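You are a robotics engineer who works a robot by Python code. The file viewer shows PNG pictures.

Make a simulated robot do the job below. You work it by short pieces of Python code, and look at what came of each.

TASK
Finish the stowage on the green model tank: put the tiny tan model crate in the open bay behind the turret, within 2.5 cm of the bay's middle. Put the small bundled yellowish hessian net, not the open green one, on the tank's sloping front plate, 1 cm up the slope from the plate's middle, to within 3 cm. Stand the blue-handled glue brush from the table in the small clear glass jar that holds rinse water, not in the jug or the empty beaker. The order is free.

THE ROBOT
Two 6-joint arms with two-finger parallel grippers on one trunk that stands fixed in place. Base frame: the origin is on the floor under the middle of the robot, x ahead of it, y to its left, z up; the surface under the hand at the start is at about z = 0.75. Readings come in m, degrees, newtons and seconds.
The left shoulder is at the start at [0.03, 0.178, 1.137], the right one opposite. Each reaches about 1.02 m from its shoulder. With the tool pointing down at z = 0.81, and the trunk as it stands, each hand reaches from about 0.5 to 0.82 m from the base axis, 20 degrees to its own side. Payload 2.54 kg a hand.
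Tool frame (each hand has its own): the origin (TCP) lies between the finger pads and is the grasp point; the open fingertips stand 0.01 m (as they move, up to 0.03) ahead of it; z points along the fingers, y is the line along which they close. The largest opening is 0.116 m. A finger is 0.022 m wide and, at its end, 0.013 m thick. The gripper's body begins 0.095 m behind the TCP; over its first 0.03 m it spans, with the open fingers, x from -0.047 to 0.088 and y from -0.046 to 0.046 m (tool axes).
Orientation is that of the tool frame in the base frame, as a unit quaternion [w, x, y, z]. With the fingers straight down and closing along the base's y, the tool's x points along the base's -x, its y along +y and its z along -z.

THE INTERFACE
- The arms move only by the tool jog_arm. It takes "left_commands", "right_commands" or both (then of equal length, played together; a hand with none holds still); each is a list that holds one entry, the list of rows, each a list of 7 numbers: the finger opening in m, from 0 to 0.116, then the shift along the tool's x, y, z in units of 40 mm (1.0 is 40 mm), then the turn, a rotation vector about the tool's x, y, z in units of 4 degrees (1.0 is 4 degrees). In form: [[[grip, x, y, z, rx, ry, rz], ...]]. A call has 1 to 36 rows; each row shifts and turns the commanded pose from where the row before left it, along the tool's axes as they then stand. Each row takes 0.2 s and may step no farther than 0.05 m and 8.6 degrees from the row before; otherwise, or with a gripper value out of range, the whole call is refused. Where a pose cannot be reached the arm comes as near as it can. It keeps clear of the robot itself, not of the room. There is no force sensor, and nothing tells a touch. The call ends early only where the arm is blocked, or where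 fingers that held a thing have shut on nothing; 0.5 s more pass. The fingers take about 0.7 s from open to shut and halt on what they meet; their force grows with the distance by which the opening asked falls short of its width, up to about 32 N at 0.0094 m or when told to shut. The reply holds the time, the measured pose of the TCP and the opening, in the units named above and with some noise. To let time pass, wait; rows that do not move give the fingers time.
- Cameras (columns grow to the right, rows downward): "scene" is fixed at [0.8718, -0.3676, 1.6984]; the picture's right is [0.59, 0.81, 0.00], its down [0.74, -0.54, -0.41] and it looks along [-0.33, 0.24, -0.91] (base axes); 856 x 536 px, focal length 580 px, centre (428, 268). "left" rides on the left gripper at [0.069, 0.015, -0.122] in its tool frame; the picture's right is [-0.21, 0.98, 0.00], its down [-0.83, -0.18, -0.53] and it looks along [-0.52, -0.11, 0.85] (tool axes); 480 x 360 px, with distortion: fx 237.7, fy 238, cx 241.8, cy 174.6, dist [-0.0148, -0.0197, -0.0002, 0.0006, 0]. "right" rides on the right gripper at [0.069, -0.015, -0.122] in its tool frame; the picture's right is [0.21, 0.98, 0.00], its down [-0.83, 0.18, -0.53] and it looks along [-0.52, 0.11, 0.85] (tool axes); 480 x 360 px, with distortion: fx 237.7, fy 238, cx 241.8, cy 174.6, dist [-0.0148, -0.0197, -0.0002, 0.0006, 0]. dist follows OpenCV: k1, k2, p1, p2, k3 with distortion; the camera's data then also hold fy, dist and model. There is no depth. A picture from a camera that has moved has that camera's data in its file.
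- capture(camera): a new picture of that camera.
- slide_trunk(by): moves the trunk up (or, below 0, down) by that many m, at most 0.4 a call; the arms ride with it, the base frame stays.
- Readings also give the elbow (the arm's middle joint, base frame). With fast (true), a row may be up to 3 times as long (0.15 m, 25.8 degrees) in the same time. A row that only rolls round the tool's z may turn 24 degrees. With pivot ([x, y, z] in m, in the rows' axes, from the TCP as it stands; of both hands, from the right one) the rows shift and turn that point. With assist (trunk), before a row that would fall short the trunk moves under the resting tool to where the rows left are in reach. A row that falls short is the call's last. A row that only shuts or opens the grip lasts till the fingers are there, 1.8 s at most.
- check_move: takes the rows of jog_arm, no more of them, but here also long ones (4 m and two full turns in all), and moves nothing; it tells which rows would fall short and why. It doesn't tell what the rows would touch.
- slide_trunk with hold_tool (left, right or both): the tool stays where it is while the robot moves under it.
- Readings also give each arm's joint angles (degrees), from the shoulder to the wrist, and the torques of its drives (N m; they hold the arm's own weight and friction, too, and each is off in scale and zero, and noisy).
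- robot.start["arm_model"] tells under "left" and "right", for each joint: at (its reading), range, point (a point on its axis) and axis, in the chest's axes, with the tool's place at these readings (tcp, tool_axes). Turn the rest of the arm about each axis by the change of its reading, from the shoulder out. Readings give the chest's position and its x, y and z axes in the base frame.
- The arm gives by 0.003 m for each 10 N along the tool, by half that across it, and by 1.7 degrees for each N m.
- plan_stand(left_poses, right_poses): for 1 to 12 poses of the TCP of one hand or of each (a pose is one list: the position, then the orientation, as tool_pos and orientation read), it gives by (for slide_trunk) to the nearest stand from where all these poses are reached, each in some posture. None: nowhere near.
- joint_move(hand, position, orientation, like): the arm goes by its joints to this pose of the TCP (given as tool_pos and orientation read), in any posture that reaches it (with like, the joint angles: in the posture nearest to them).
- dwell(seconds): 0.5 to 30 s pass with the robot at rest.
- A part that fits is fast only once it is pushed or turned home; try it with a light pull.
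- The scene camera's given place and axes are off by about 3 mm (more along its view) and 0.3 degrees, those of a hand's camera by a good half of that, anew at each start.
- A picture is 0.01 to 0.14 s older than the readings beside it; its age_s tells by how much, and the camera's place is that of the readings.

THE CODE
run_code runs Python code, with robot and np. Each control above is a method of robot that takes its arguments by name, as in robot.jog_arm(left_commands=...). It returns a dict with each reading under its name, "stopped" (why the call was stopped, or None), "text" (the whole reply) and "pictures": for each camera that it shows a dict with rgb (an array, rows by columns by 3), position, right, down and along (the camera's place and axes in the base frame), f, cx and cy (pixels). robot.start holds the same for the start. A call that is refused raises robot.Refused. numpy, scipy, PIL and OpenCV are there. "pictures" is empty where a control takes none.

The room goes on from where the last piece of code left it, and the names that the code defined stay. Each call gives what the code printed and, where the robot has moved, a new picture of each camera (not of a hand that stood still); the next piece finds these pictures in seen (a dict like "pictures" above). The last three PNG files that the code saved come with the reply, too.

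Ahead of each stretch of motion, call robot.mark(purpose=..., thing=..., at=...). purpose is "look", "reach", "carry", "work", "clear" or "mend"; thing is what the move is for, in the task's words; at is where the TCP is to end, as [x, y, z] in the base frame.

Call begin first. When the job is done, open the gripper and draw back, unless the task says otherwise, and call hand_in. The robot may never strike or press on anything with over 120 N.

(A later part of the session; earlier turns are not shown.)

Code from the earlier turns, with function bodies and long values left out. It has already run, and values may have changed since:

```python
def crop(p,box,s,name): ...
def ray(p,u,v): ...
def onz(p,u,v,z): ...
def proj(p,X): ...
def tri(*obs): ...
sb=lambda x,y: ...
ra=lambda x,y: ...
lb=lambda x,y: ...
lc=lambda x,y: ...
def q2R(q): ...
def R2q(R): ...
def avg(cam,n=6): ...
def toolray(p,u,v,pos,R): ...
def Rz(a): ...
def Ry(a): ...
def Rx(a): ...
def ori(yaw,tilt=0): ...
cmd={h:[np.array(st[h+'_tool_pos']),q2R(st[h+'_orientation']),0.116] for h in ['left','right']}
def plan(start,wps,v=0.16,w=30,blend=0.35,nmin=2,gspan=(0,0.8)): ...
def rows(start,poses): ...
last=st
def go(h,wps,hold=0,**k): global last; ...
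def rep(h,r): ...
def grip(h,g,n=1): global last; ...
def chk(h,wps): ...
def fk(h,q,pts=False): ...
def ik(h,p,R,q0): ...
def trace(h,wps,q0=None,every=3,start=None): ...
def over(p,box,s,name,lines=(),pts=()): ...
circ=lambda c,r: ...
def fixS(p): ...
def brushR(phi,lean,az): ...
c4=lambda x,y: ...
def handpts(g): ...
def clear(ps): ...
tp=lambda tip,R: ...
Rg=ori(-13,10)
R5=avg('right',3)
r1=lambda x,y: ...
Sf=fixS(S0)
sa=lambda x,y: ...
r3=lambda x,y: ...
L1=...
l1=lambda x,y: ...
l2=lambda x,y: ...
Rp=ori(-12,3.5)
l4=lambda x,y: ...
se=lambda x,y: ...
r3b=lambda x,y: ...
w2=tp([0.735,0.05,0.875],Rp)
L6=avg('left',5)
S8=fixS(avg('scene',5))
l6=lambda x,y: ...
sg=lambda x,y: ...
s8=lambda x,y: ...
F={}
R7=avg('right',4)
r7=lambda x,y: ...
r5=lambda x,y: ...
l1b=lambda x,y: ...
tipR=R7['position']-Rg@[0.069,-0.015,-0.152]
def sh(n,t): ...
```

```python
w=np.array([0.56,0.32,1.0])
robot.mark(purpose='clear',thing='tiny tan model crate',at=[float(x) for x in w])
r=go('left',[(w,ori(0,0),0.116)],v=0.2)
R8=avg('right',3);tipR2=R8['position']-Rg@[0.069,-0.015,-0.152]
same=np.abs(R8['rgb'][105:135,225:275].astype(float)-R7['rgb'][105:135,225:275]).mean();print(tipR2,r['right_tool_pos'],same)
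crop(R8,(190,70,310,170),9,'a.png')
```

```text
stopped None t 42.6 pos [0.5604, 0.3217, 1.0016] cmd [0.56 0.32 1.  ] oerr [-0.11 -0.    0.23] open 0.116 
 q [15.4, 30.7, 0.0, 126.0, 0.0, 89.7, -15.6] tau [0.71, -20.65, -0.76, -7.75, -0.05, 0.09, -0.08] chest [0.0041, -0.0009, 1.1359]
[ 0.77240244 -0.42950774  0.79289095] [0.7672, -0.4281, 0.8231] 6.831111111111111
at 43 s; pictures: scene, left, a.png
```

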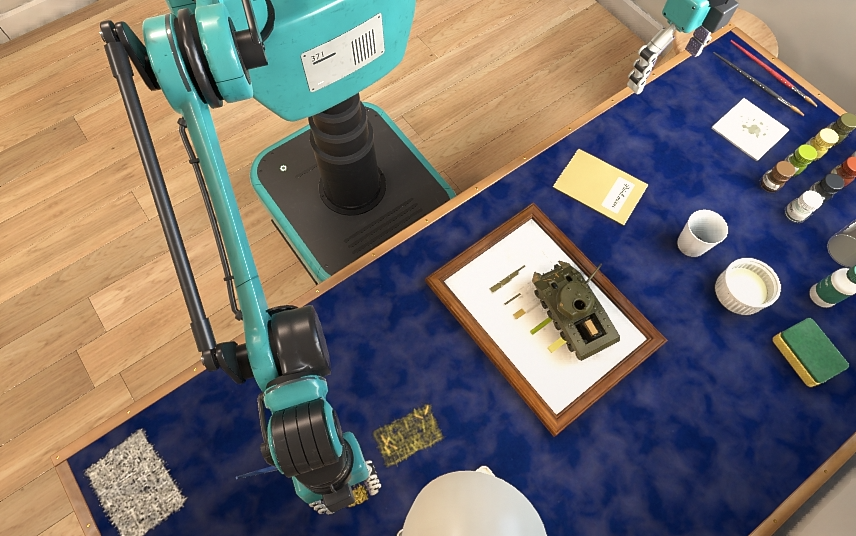

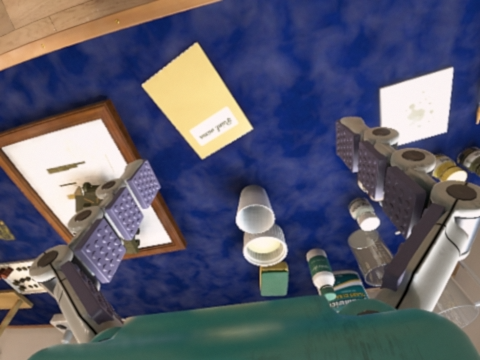

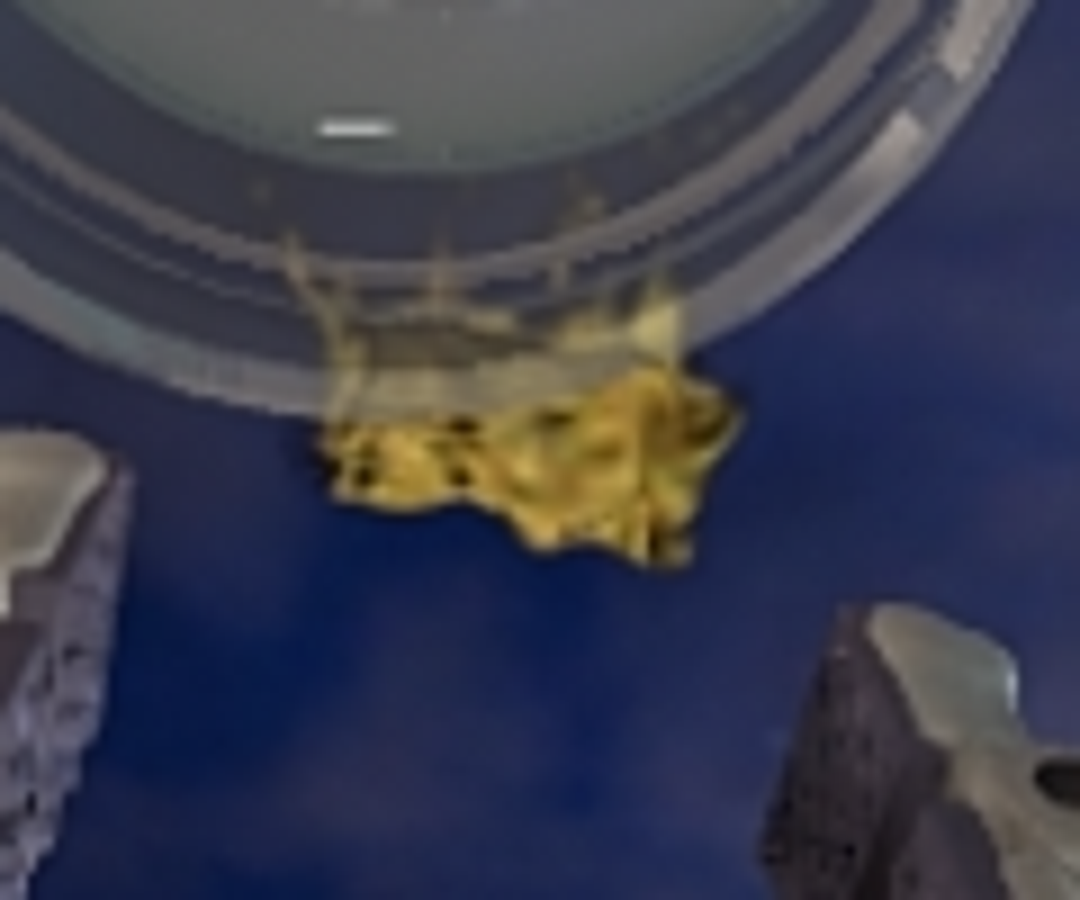

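```python
w=cmd['right'][0]+Rz(-13)@np.array([0.001,0.0025,-0.040])
c=chk('right',[(w,Rg,0.052)])
if 'every row' in c['text']:
    robot.mark(purpose='reach',thing='small bundled yellowish hessian net',at=[float(x) for x in w+[0.001,-0.001,-0.0015]])
    r=go('right',[(w,Rg,0.052)],v=0.06)
    r=grip('right',0.026)
    R9=avg('right',4);crop(R9,(170,80,320,200),7,'a.png');print(R9['position']-Rg@[0.069,-0.015,-0.152])
    S9=fixS(avg('scene',3));crop(S9,(310,450,400,530),12,'b.png')
```

```text
every row is in reach
stopped None t 44.2 pos [0.7677, -0.4258, 0.7824] cmd [ 0.7678 -0.425   0.7845] oerr [ 0.26 -0.08  0.24] open 0.0515 
 q [18.8, 80.9, 0.0, 120.1, 0.9, 79.7, -5.7] tau [0.14, -30.55, -0.08, -11.8, 0.06, -0.24, 0.05] chest [0.0042, -0.0009, 1.1359]
stopped None t 49.4 pos [0.7678, -0.4254, 0.7824] cmd [ 0.7678 -0.425   0.7845] oerr [ 0.26 -0.08  0.24] open 0.0259 
 q [18.8, 81.0, 0.0, 120.0, 0.9, 79.7, -5.7] tau [0.68, -31.17, -0.2, -11.61, 0.08, -0.24, 0.05] chest [0.0042, -0.0009, 1.1359]
[ 0.77320244 -0.42570774  0.75299095]
at 49 s; pictures: scene, right, a.png, b.png
```

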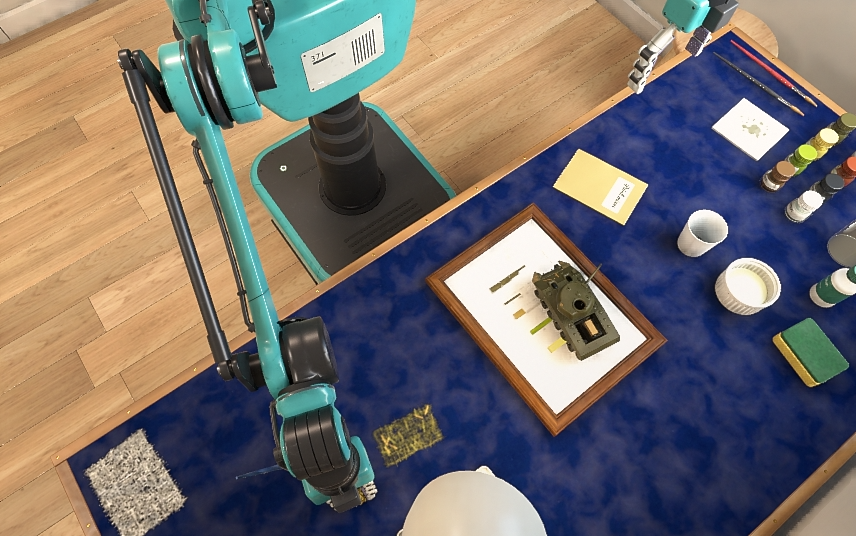

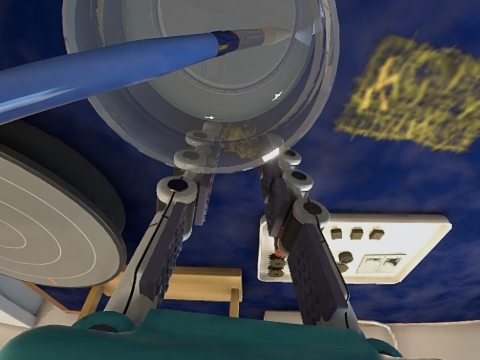

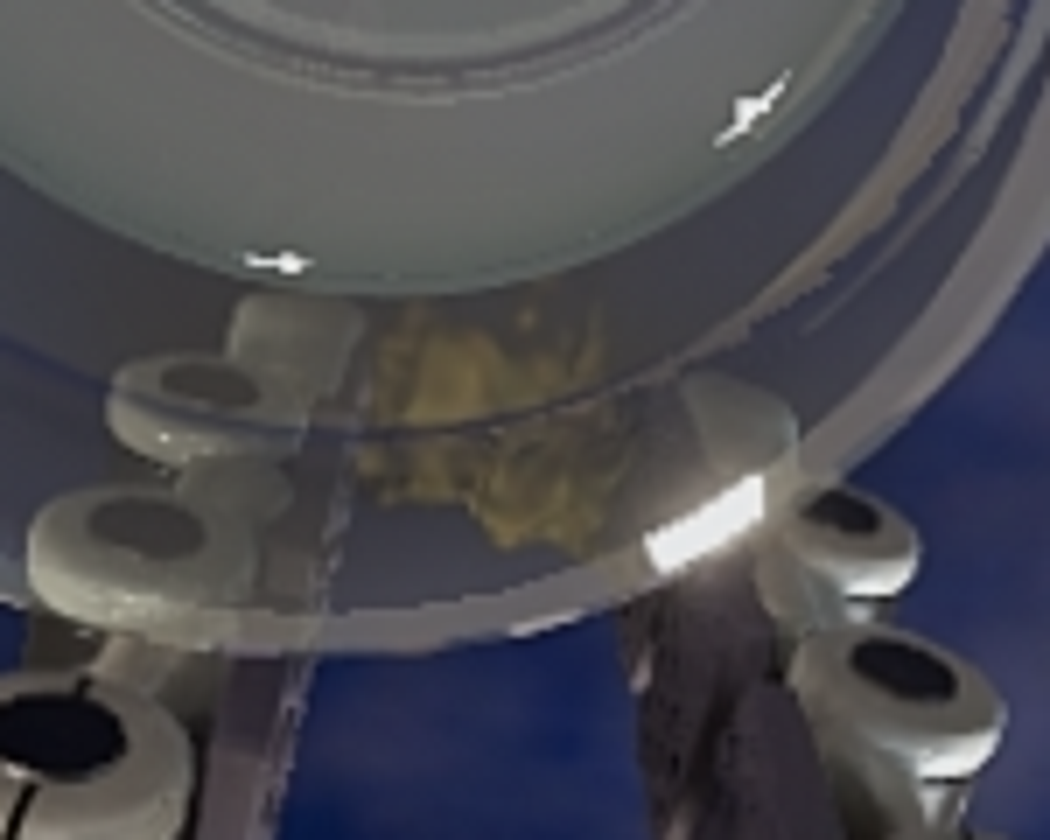

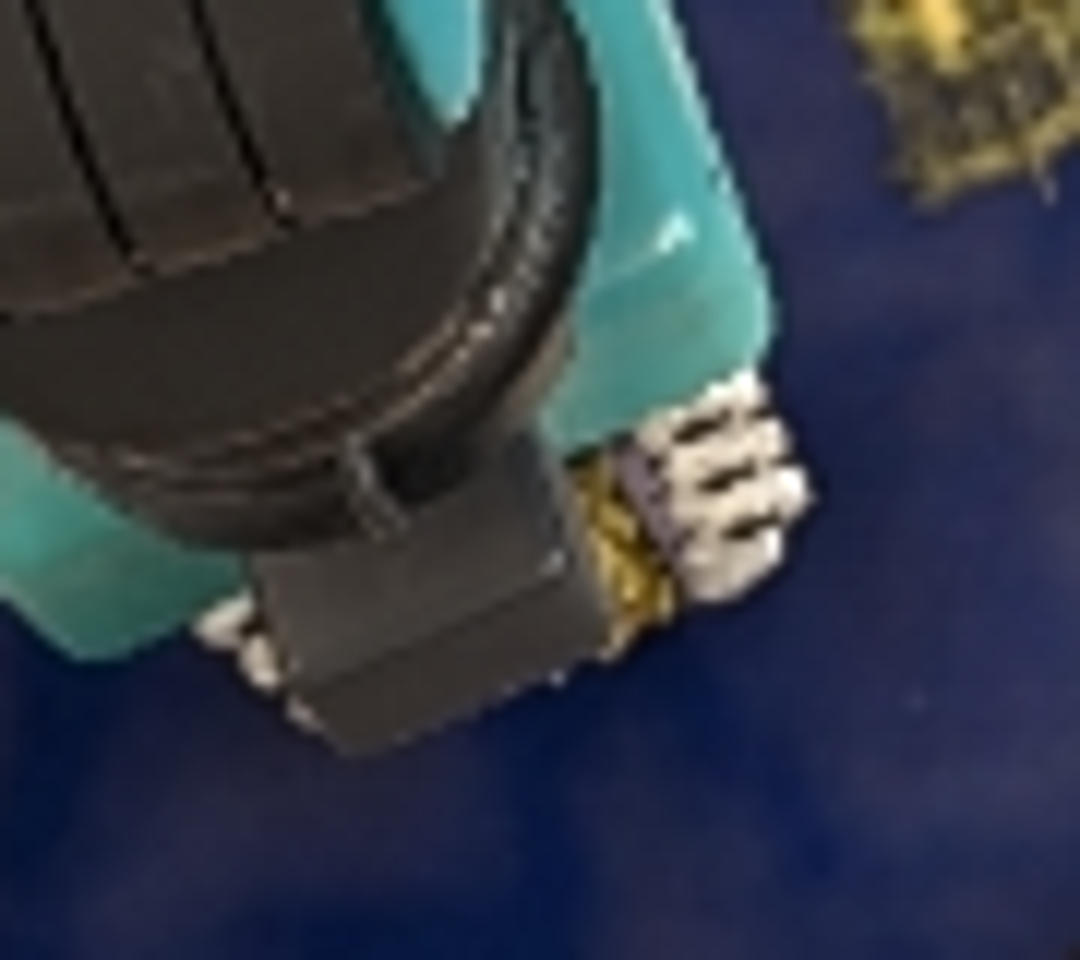

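```python
r=grip('right',0.013)
R10=avg('right',4);crop(R10,(170,80,320,200),7,'a.png');print(r['text'][:300])
```

```text
stopped None t 54.6 pos [0.7675, -0.4255, 0.7824] cmd [ 0.7678 -0.425   0.7845] oerr [0.27 0.04 0.23] open 0.0129 
 q [18.8, 81.1, 0.0, 119.9, 0.9, 79.9, -5.7] tau [0.55, -30.89, 0.01, -11.96, 0.07, -0.23, 0.03] chest [0.0042, -0.0009, 1.1359]
time: 54.6
left_tool_pos: [0.5602, 0.3218, 1.0018]
left_orientation: [0.0, 0.002, 1.0, 0.002]
left_opening: 0.116
left_joint angles: [15.4, 30.7, 0.0, 125.9, -0.1, 89.7, -15.5]
left_joint torques: [0.43, -20.41, -0.87, -7.83, 0.05, 0.04, -0.08]
left_elbow: [0.2016, 0.2258, 1.4412]
right_tool_pos: [0
at 55 s; pictures: scene, right, a.png
```

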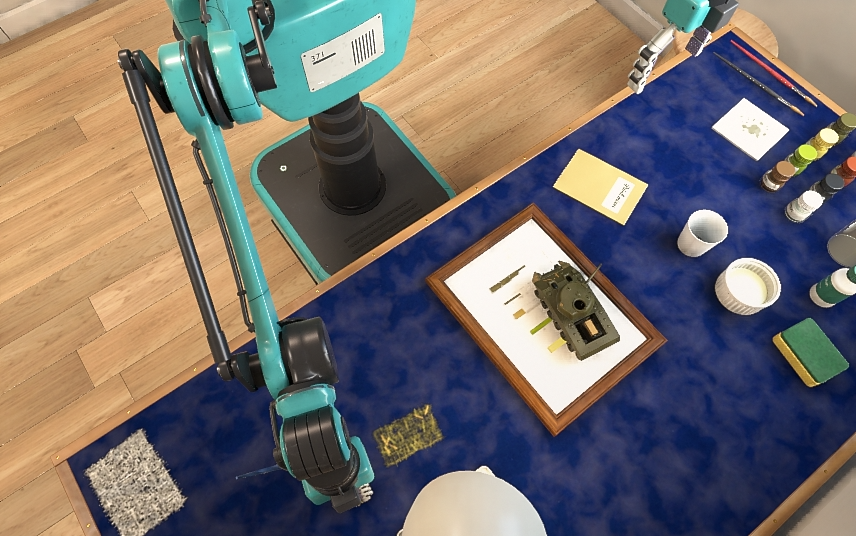

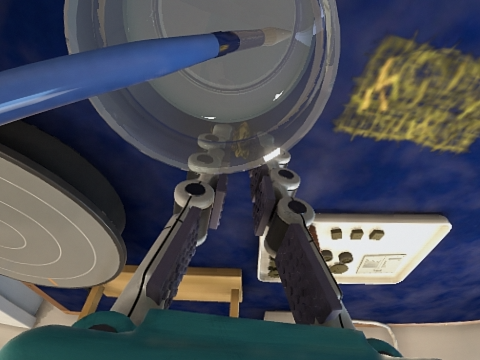

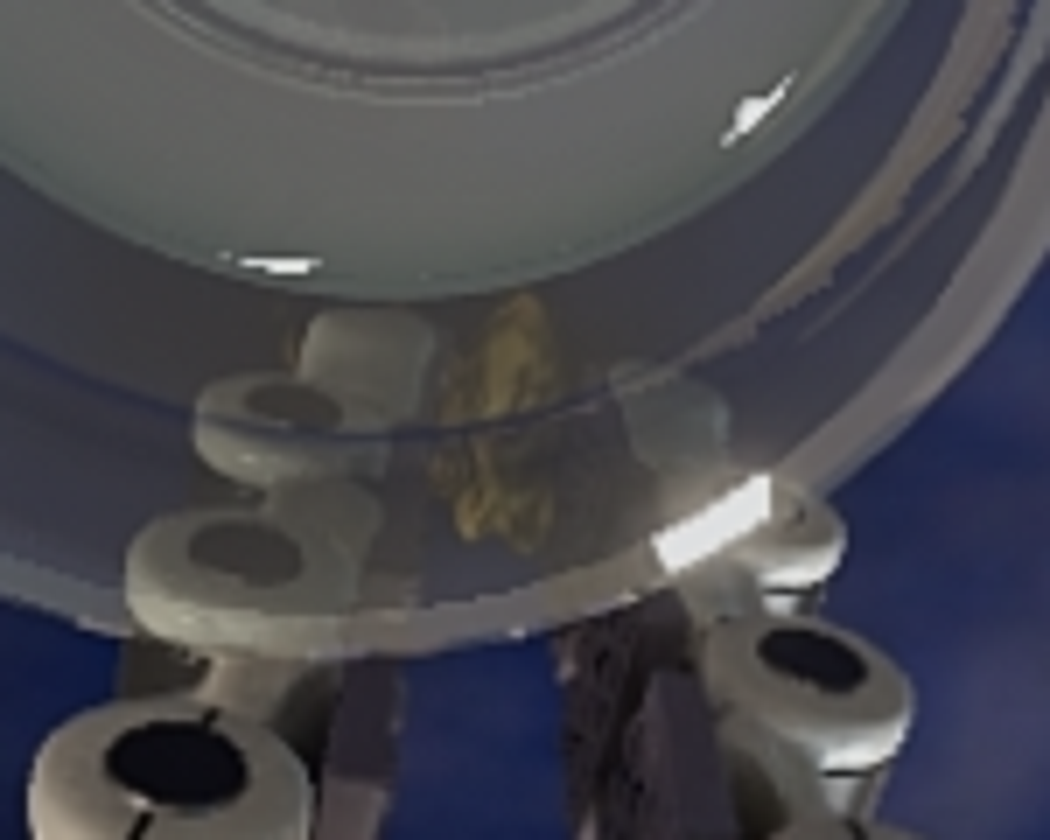

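```python
r=grip('right',0.0)
R10=avg('right',2);crop(R10,(170,80,320,200),7,'a.png')
```

```text
stopped None t 55.6 pos [0.7687, -0.4254, 0.7848] cmd [ 0.7678 -0.425   0.7845] oerr [0.17 0.17 0.24] open 0.003 
 q [18.9, 81.3, 0.0, 119.5, 0.9, 80.0, -5.8] tau [0.24, -30.9, -0.04, -11.82, 0.07, -0.29, 0.06] chest [0.0042, -0.0009, 1.1359]
at 56 s; pictures: scene, right, a.png
```

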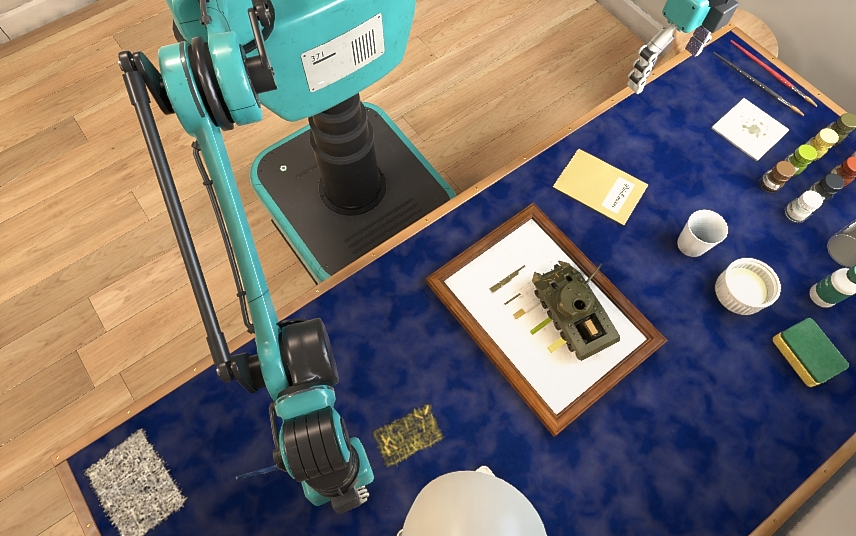

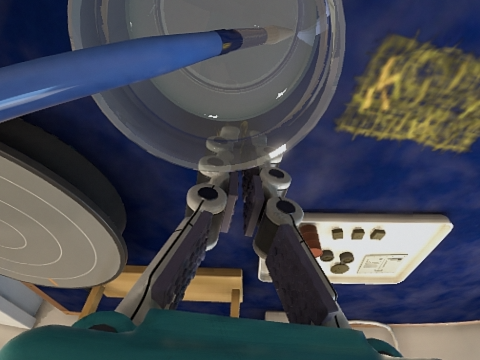

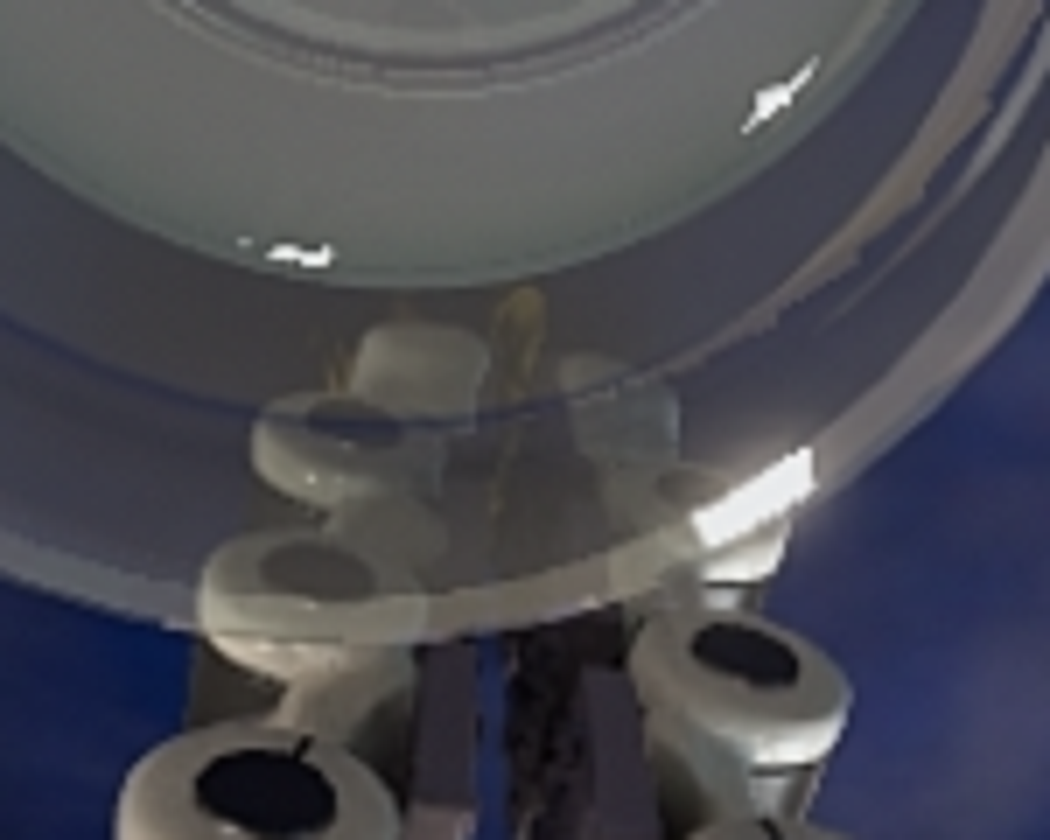

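```python
offR=np.array([0.0005,-0.0008,-0.0012])
Rn=ori(-10.5,30)
T0=np.array([0.69,0.035,0]);tk=lambda u,v,z:T0+Rz(-10.5)@np.array([u,v,z])
wps=[(tp([0.768,-0.40,0.86],Rg)-offR,Rg,0.0),(tp(tk(-0.012,-0.04,0.86),Rn)-offR,Rn,0.0),(tp(tk(-0.007,0,0.838),Rn)-offR,Rn,0.0)]
print(clear(plan(cmd['right'],wps,v=0.15)))
c=chk('right',wps+[(tp(tk(0.003,0,0.81),Rn)-offR,Rn,0.0)])
if 'every row' in c['text']:
    robot.mark(purpose='carry',thing="small bundled yellowish hessian net to the tank's sloping front plate",at=[float(x) for x in tp(tk(0.003,0,0.813),Rn)])
    r=go('right',wps,v=0.15)
    R11=avg('right',4);crop(R11,(150,50,350,230),5,'a.png');print(R11['position']-Rn@[0.069,-0.015,-0.152])
    S11=fixS(avg('scene',3));crop(S11,(500,220,640,370),7,'b.png')
```

```text
[0.0245 0.0096 0.0613]
every row is in reach
stopped None t 61.1 pos [0.6698, 0.04, 0.8641] cmd [0.6679 0.0398 0.8652] oerr [-0.16  0.1   0.11] open 0.003 
 q [-24.9, 53.2, 0.0, 145.4, -18.3, 65.8, 39.4] tau [0.45, -23.97, -0.08, -9.4, -0.4, -0.69, -0.01] chest [0.0037, 0.0016, 1.1348]
[0.68461604 0.0379093  0.83936414]
at 61 s; pictures: scene, right, a.png, b.png
```

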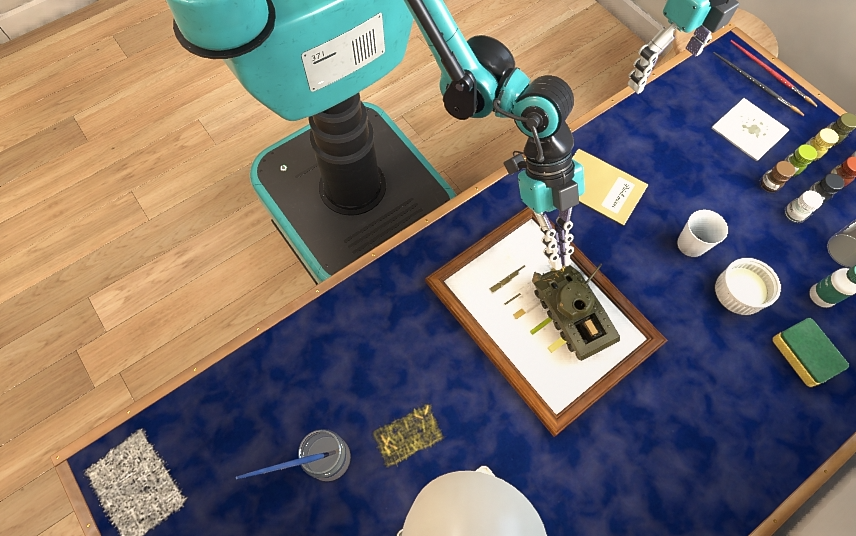

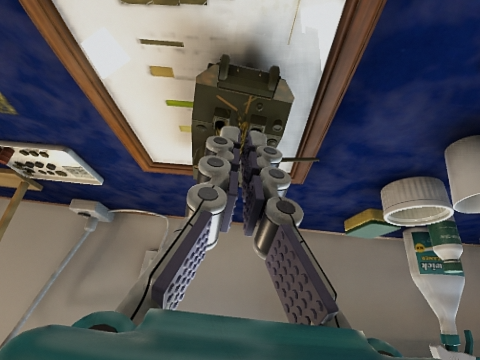

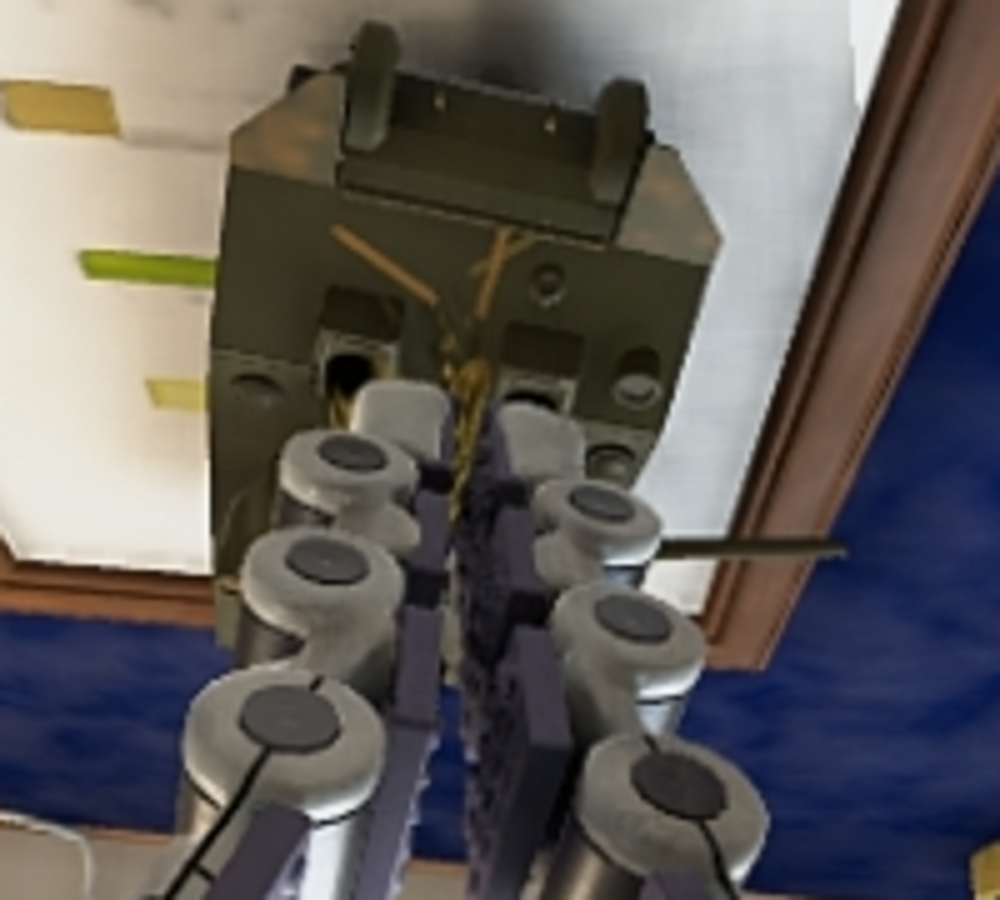

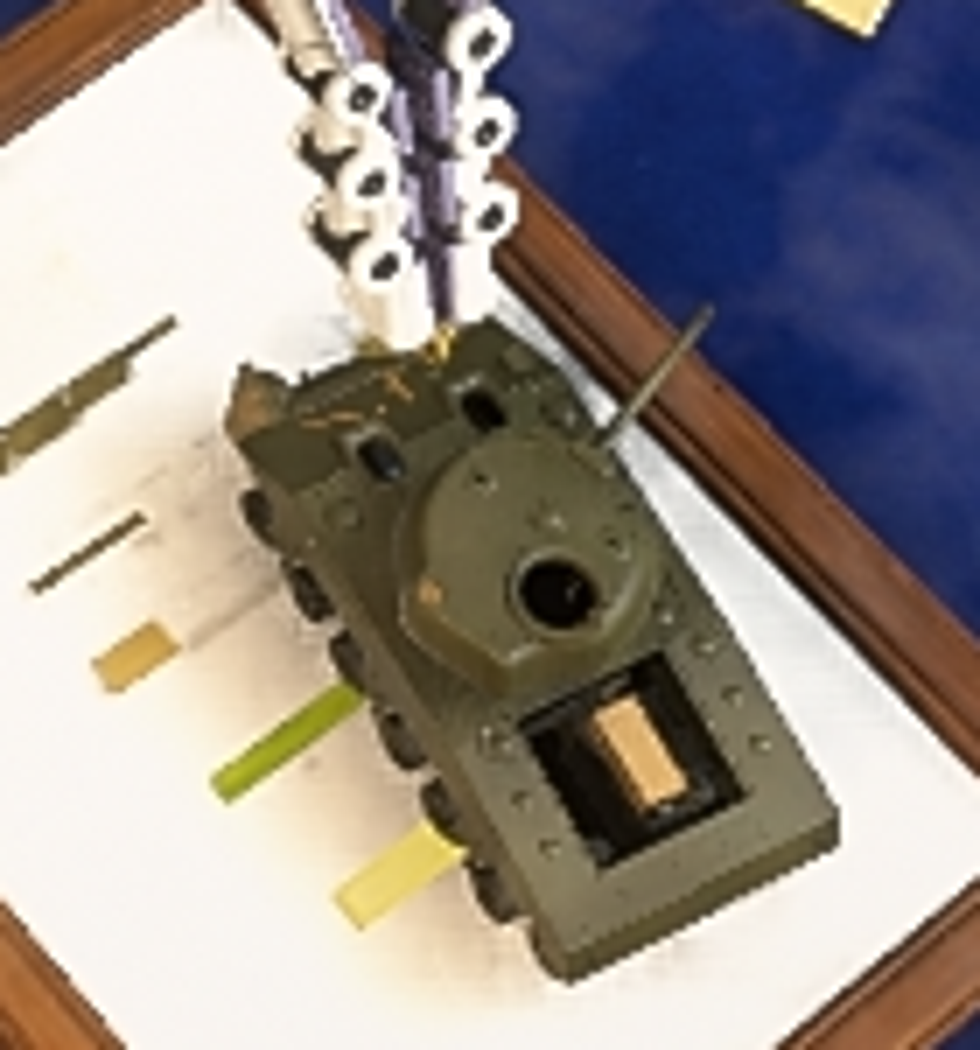

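```python
r11=lambda x,y:(R11,150+x/5,50+y/5)
tf=lambda X:(Rz(10.5)@(np.array(X)-T0)).round(4)
for n,a,b,c in [('botR',r11(232,166),sg(183,488),l6(153,332)),('botL',r11(712,266),sg(785,215),l6(550,207)),('topR',r11(213,349),sg(305,608),l6(187,478)),('mk1a',r11(333,229),sg(370,440),l6(245,338)),('mk1b',r11(436,303),sg(530,423),l6(348,352)),('mk2b',r11(481,318),sg(590,397),l6(384,347)),('hoodRo',r11(321,327),sg(430,485),l6(257,405)),('hoodRi',r11(398,344),sg(520,450),l6(318,385)),('hoodLi',r11(498,365),sg(665,378),l6(414,358)),('hoodLo',r11(578,381),sg(750,340),l6(478,338))]:
    print(n,tf(tri(a,b)[0]),tri(a,b)[1],tf(tri(a,c)[0]),tf(F[n]))
print('tip',tf(R11['position']-Rn@[0.069,-0.015,-0.152]),tf(np.array(r['right_tool_pos'])+0.03*Rn[:,2]))
crop(R11,(205,100,285,165),13,'a.png')
```

```text
botR [-0.0121 -0.0375  0.7975] [0.0002, 0.0002] [-0.0118 -0.0373  0.7967] [-0.0121 -0.0368  0.7964]
botL [-0.012   0.0371  0.7959] [0.0, 0.0] [-0.0135  0.0367  0.7975] [-0.0128  0.0371  0.795 ]
topR [ 0.0101 -0.0378  0.8136] [0.0007, 0.0007] [ 0.01   -0.0363  0.8135] [ 0.0098 -0.0369  0.8106]
mk1a [-0.0074 -0.0201  0.8017] [0.0016, 0.0016] [-0.0071 -0.0209  0.8001] [-0.0071 -0.0191  0.8028]
mk1b [-0.0005 -0.0038  0.8048] [0.0002, 0.0002] [-0.0011 -0.0033  0.8049] [-0.001  -0.0028  0.8031]
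mk2b [-0.0001  0.0034  0.8054] [0.0, 0.0] [-0.0007  0.0036  0.8058] [-0.0005  0.0038  0.8045]
hoodRo [ 0.0028 -0.0201  0.8117] [0.0008, 0.0008] [ 0.0019 -0.0201  0.8117] [ 0.0023 -0.0192  0.8108]
hoodRi [ 0.0034 -0.0086  0.811 ] [0.0001, 0.0001] [ 0.0011 -0.0082  0.8127] [ 0.0023 -0.0081  0.8089]
hoodLi [0.0032 0.0082 0.8117] [0.0008, 0.0008] [0.0014 0.0083 0.8123] [0.0021 0.0094 0.8097]
hoodLo [0.0031 0.0201 0.8109] [0.0005, 0.0005] [0.0006 0.0204 0.8131] [0.0019 0.0205 0.8079]
tip [-0.0058  0.0019  0.8394] [-0.0058  0.0012  0.8381]
at 61 s; pictures: a.png
```

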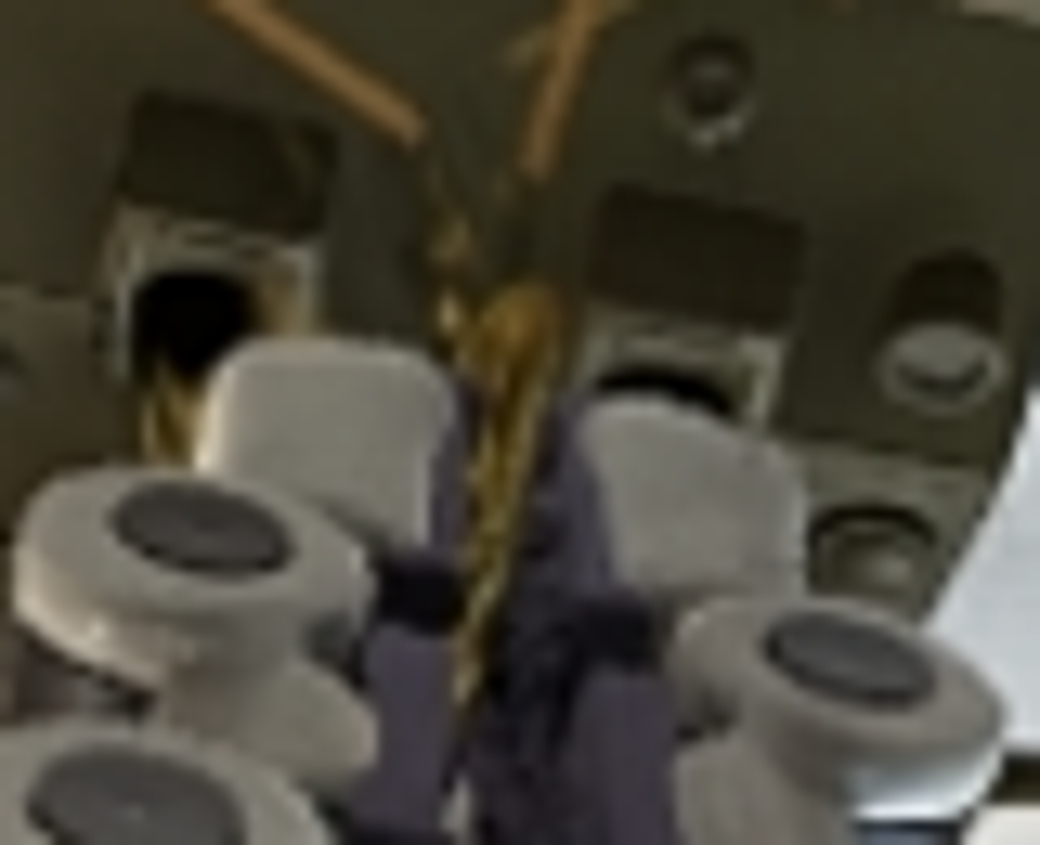

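```python
w=cmd['right'][0]+Rz(-10.5)@np.array([0.0113,0.0006,-0.0232])
robot.mark(purpose='carry',thing="small bundled yellowish hessian net onto the tank's sloping front plate",at=[float(x) for x in w+[0.0015,0,-0.001]])
r=go('right',[(w,Rn,0.0)],v=0.04)
R12=avg('right',2);crop(R12,(170,70,330,200),6,'c.png')
robot.mark(purpose='clear',thing="small bundled yellowish hessian net",at=[float(x) for x in w-0.05*Rn[:,2]])
r=robot.jog_arm(right_commands=[[[g,0,0,-0.0125,0,0,0] for g in [0.008,0.013,0.018,0.024,0.030,0.036,0.042]]])
cmd['right']=[w-0.0035*Rn[:,2],Rn,0.042];rep('right',r)
R13=avg('right',4);crop(R13,(170,70,330,200),6,'a.png')
S13=fixS(avg('scene',3));crop(S13,(500,220,640,370),7,'b.png')
```

```text
stopped None t 63.4 pos [0.6816, 0.0382, 0.8414] cmd [0.6791 0.0383 0.842 ] oerr [ 0.13 -0.04 -0.08] open 0.003 
 q [-24.4, 57.3, 0.0, 146.6, -18.6, 65.5, 39.0] tau [0.69, -25.61, 0.07, -9.0, -0.39, -0.7, 0.02] chest [0.0038, 0.0016, 1.1348]
stopped None t 66.7 pos [0.6786, 0.0378, 0.8444] cmd [0.6774 0.0387 0.845 ] oerr [ 0.13 -0.04 -0.08] open 0.0418 
 q [-24.4, 56.6, 0.0, 146.5, -18.5, 65.6, 38.9] tau [0.27, -24.84, 0.07, -8.35, -0.51, -0.67, 0.02] chest [0.0038, 0.0016, 1.1348]
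at 67 s; pictures: scene, right, c.png, a.png, b.png
```

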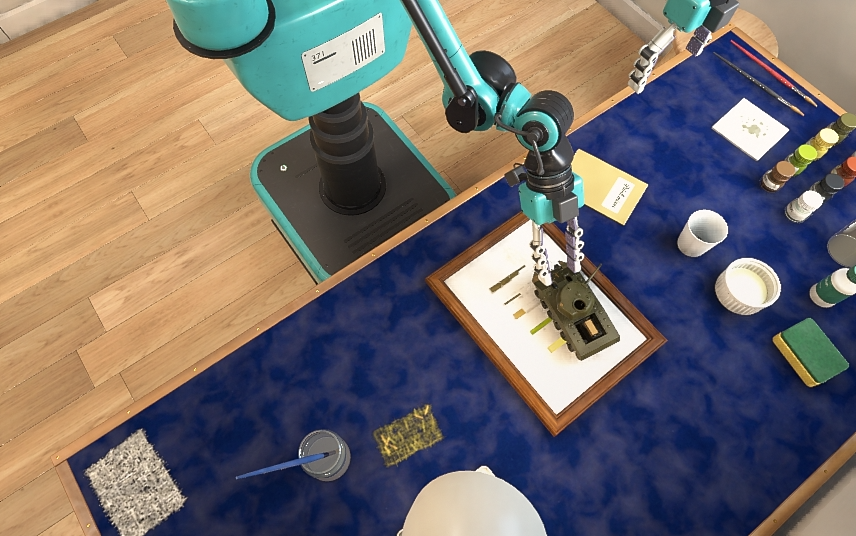

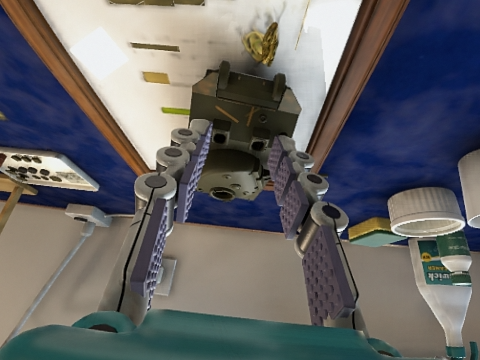

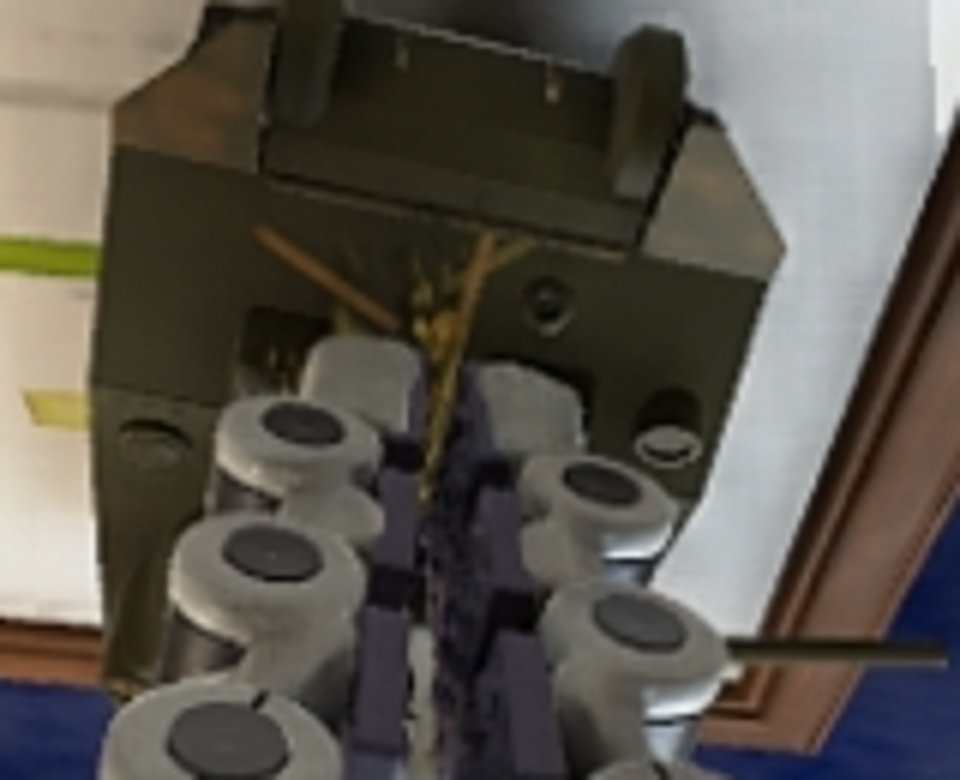

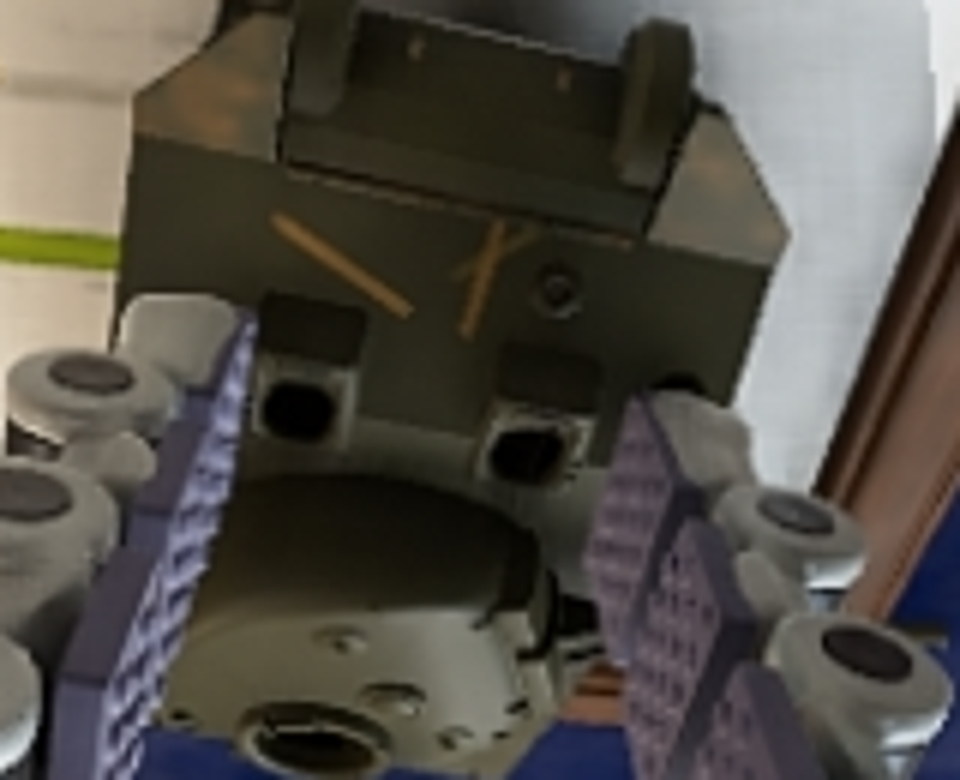

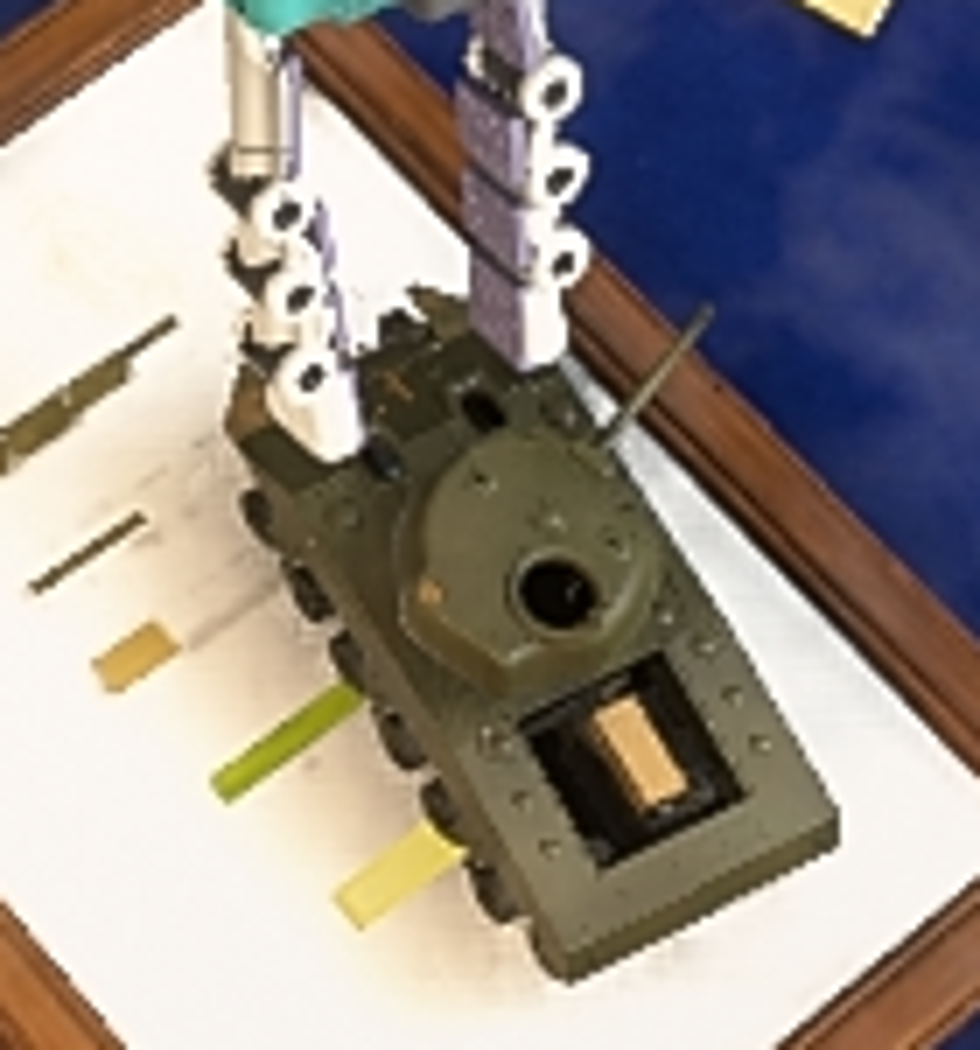

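```python
R14=avg('right',5);crop(R14,(225,10,305,80),14,'a.png')
S14=fixS(avg('scene',3));crop(S14,(515,215,595,295),13,'b.png')
print('pic surface',tri(l6(68,516),r11(6,122)),tri(l6(122,437),r11(113,87)),tri(l6(185,646),r11(80,277)))
for z in [0.76,0.765,0.77]:
    X=onz(R14,262,46,z);print(X,tf(X),proj(S14,X))
```

```text
pic surface (array([ 0.6974, -0.0533,  0.7599]), [0.0011, 0.0011]) (array([ 0.6884, -0.0311,  0.7599]), [0.0006, 0.0006]) (array([ 0.7347, -0.0481,  0.7614]), [0.0021, 0.0021])
[0.65827598 0.04301892 0.76      ] [-0.0327  0.0021  0.76  ] [543.39521448 272.0822709 ]
[0.65500233 0.0431115  0.765     ] [-0.0359  0.0016  0.765 ] [542.73599413 269.53909848]
[0.65172868 0.04320408 0.77      ] [-0.0391  0.0011  0.77  ] [542.07227256 266.97856106]
at 67 s; pictures: a.png, b.png
```

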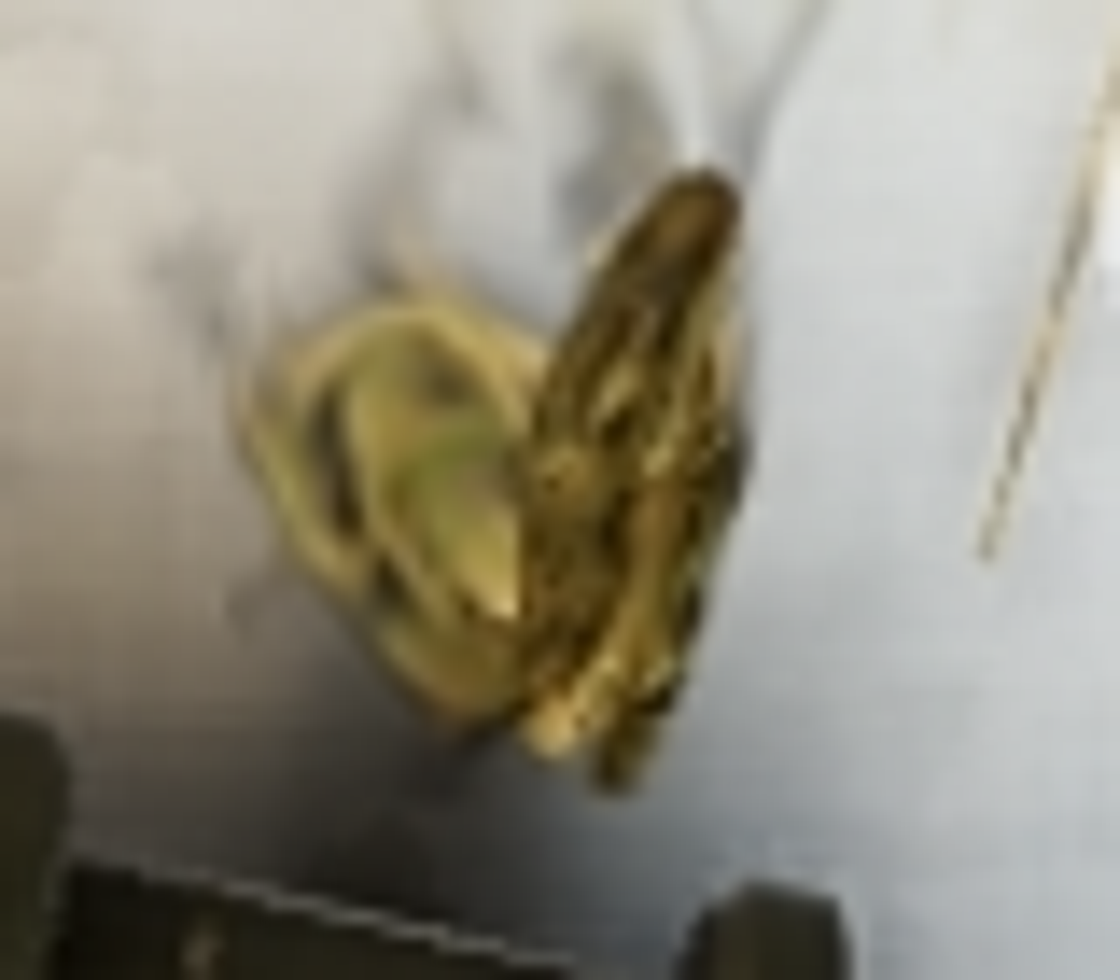

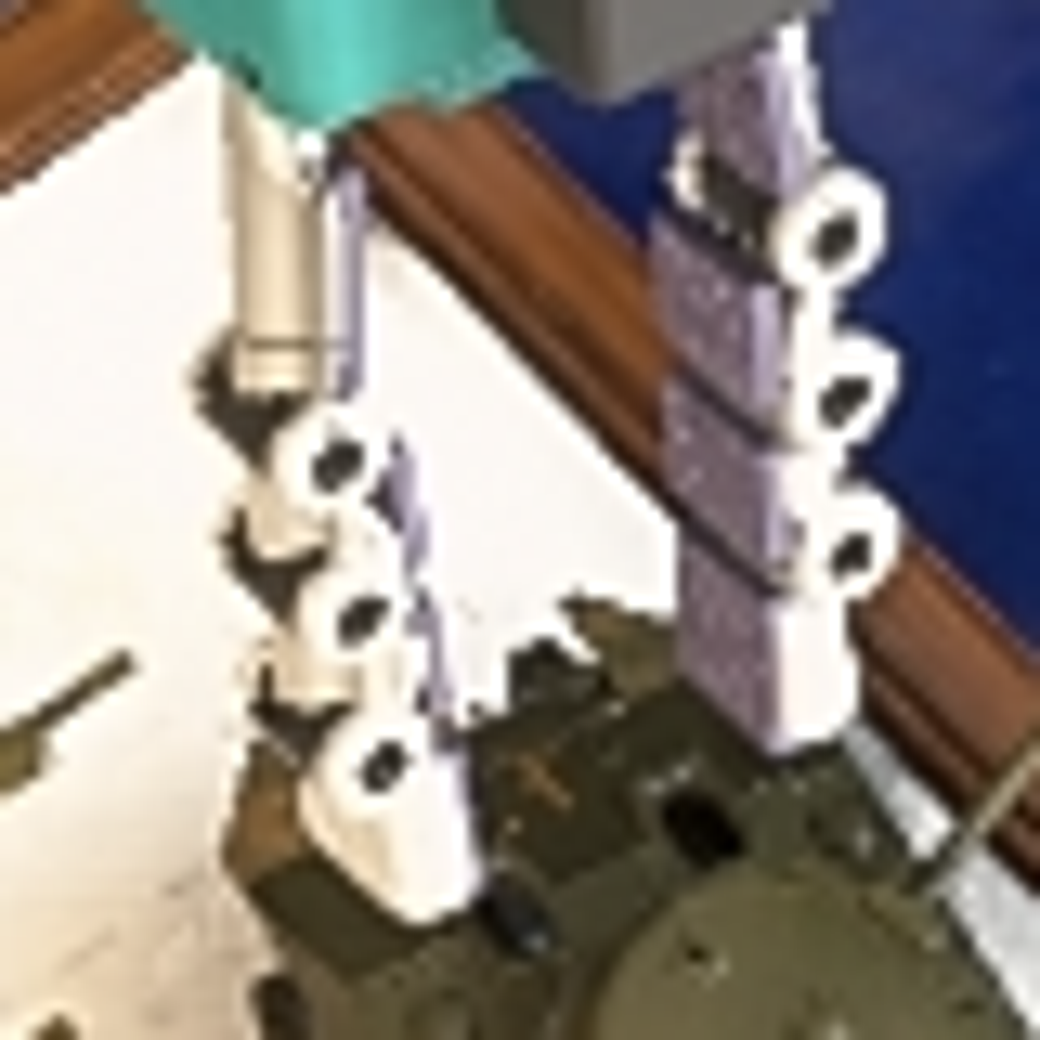

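```python
r14=lambda x,y:(R14,225+x/14,10+y/14)
for n,p,z in [('fold front',(705,175),0.768),('fold rear',(550,745),0.769),('fold rear2',(620,790),0.763),('flap front',(420,295),0.763),('flap out',(245,410),0.762),('flap rear',(450,725),0.762),('fold left',(745,470),0.762),('fold root',(525,470),0.763)]:
    print(n,tf(onz(*r14(*p),z)))
print('fenderR',tf(tri(r11(325,68),l6(188,197))[0]),'fenderL',tf(tri(r11(668,145),l6(452,113))[0]))
print('driveR',tf(tri(r11(375,45),l6(228,188))[0]),'driveL',tf(tri(r11(622,100),l6(430,125))[0]))
print('hookR',tf(tri(r11(440,98),l6(291,204))[0]),'hookL',tf(tri(r11(551,120),l6(380,177))[0]))
print('turret front',tf(onz(*l6(400,482),0.811)),tf(onz(*l4(330,12),0.811)))
print('top edge',tf(onz(*l6(385,422),0.811)),tf(onz(R13,170+420/6,70+425/6,0.811)))
print(tf(R14['position']-Rn@[0.069,-0.015,-0.152]),tf(cmd['right'][0]+0.03*Rn[:,2]))
```

```text
fold front [-0.0544  0.0051  0.768 ]
fold rear [-0.0266  0.006   0.769 ]
fold rear2 [-0.0207  0.0111  0.763 ]
flap front [-0.0433 -0.0052  0.763 ]
flap out [-0.0352 -0.0119  0.762 ]
flap rear [-0.0213  0.0017  0.762 ]
fold left [-0.0385  0.0119  0.762 ]
fold root [-0.0364  0.0017  0.763 ]
fenderR [-0.0295 -0.0245  0.7929] fenderL [-0.0303  0.024   0.7938]
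driveR [-0.0288 -0.0189  0.7849] driveL [-0.0288  0.0182  0.7841]
hookR [-0.0238 -0.0085  0.7866] hookL [-0.0238  0.0081  0.7859]
turret front [0.0206 0.0002 0.811 ] [0.0186 0.0011 0.811 ]
top edge [0.01  0.001 0.811] [0.0103 0.0005 0.811 ]
[0.0024 0.0014 0.8185] [0.0019 0.0013 0.819 ]
at 67 s; pictures: none, as the robot has not moved
```

```python
print([tf(onz(*l6(*p),0.811))[:2].tolist() for p in [(490,480),(440,477),(400,482),(350,510),(320,550),(303,600),(298,650)]])
offR=Rz(-10.5)@np.array([0.0008,0.0,-0.0005])
Rq=ori(-10.5,12)
wps=[(tp(tk(-0.022,0.004,0.826),ori(-10.5,22))-offR,ori(-10.5,22),0.03),(tp(tk(-0.051,0.006,0.797),Rq)-offR,Rq,0.02)]
robot.mark(purpose='mend',thing="small bundled yellowish hessian net, slid off the front plate",at=[float(x) for x in tp(tk(-0.043,0.006,0.765),Rq)])
r=go('right',wps,v=0.07,w=25)
R15=avg('right',5);crop(R15,(185,80,305,200),9,'a.png');print(tf(R15['position']-Rq@[0.069,-0.015,-0.152]))
S15=fixS(avg('scene',4));crop(S15,(510,230,580,300),15,'b.png')
L15=avg('left',4);crop(L15,(50,160,130,230),14,'c.png')
```

```text
[[0.0242, 0.0159], [0.0215, 0.0074], [0.0206, 0.0002], [0.0231, -0.0101], [0.0288, -0.018], [0.0372, -0.0246], [0.0466, -0.0293]]
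stopped None t 68.6 pos [0.6358, 0.0512, 0.8253] cmd [0.634  0.0515 0.8268] oerr [0.07 0.   0.23] open 0.02 
 q [-23.3, 57.8, 0.0, 142.0, -6.8, 79.7, 34.5] tau [0.79, -25.26, -0.08, -9.09, -0.08, -0.14, -0.04] chest [0.0039, 0.0017, 1.1348]
[-0.0511  0.0055  0.7952]
at 69 s; pictures: scene, right, a.png, b.png, c.png
```

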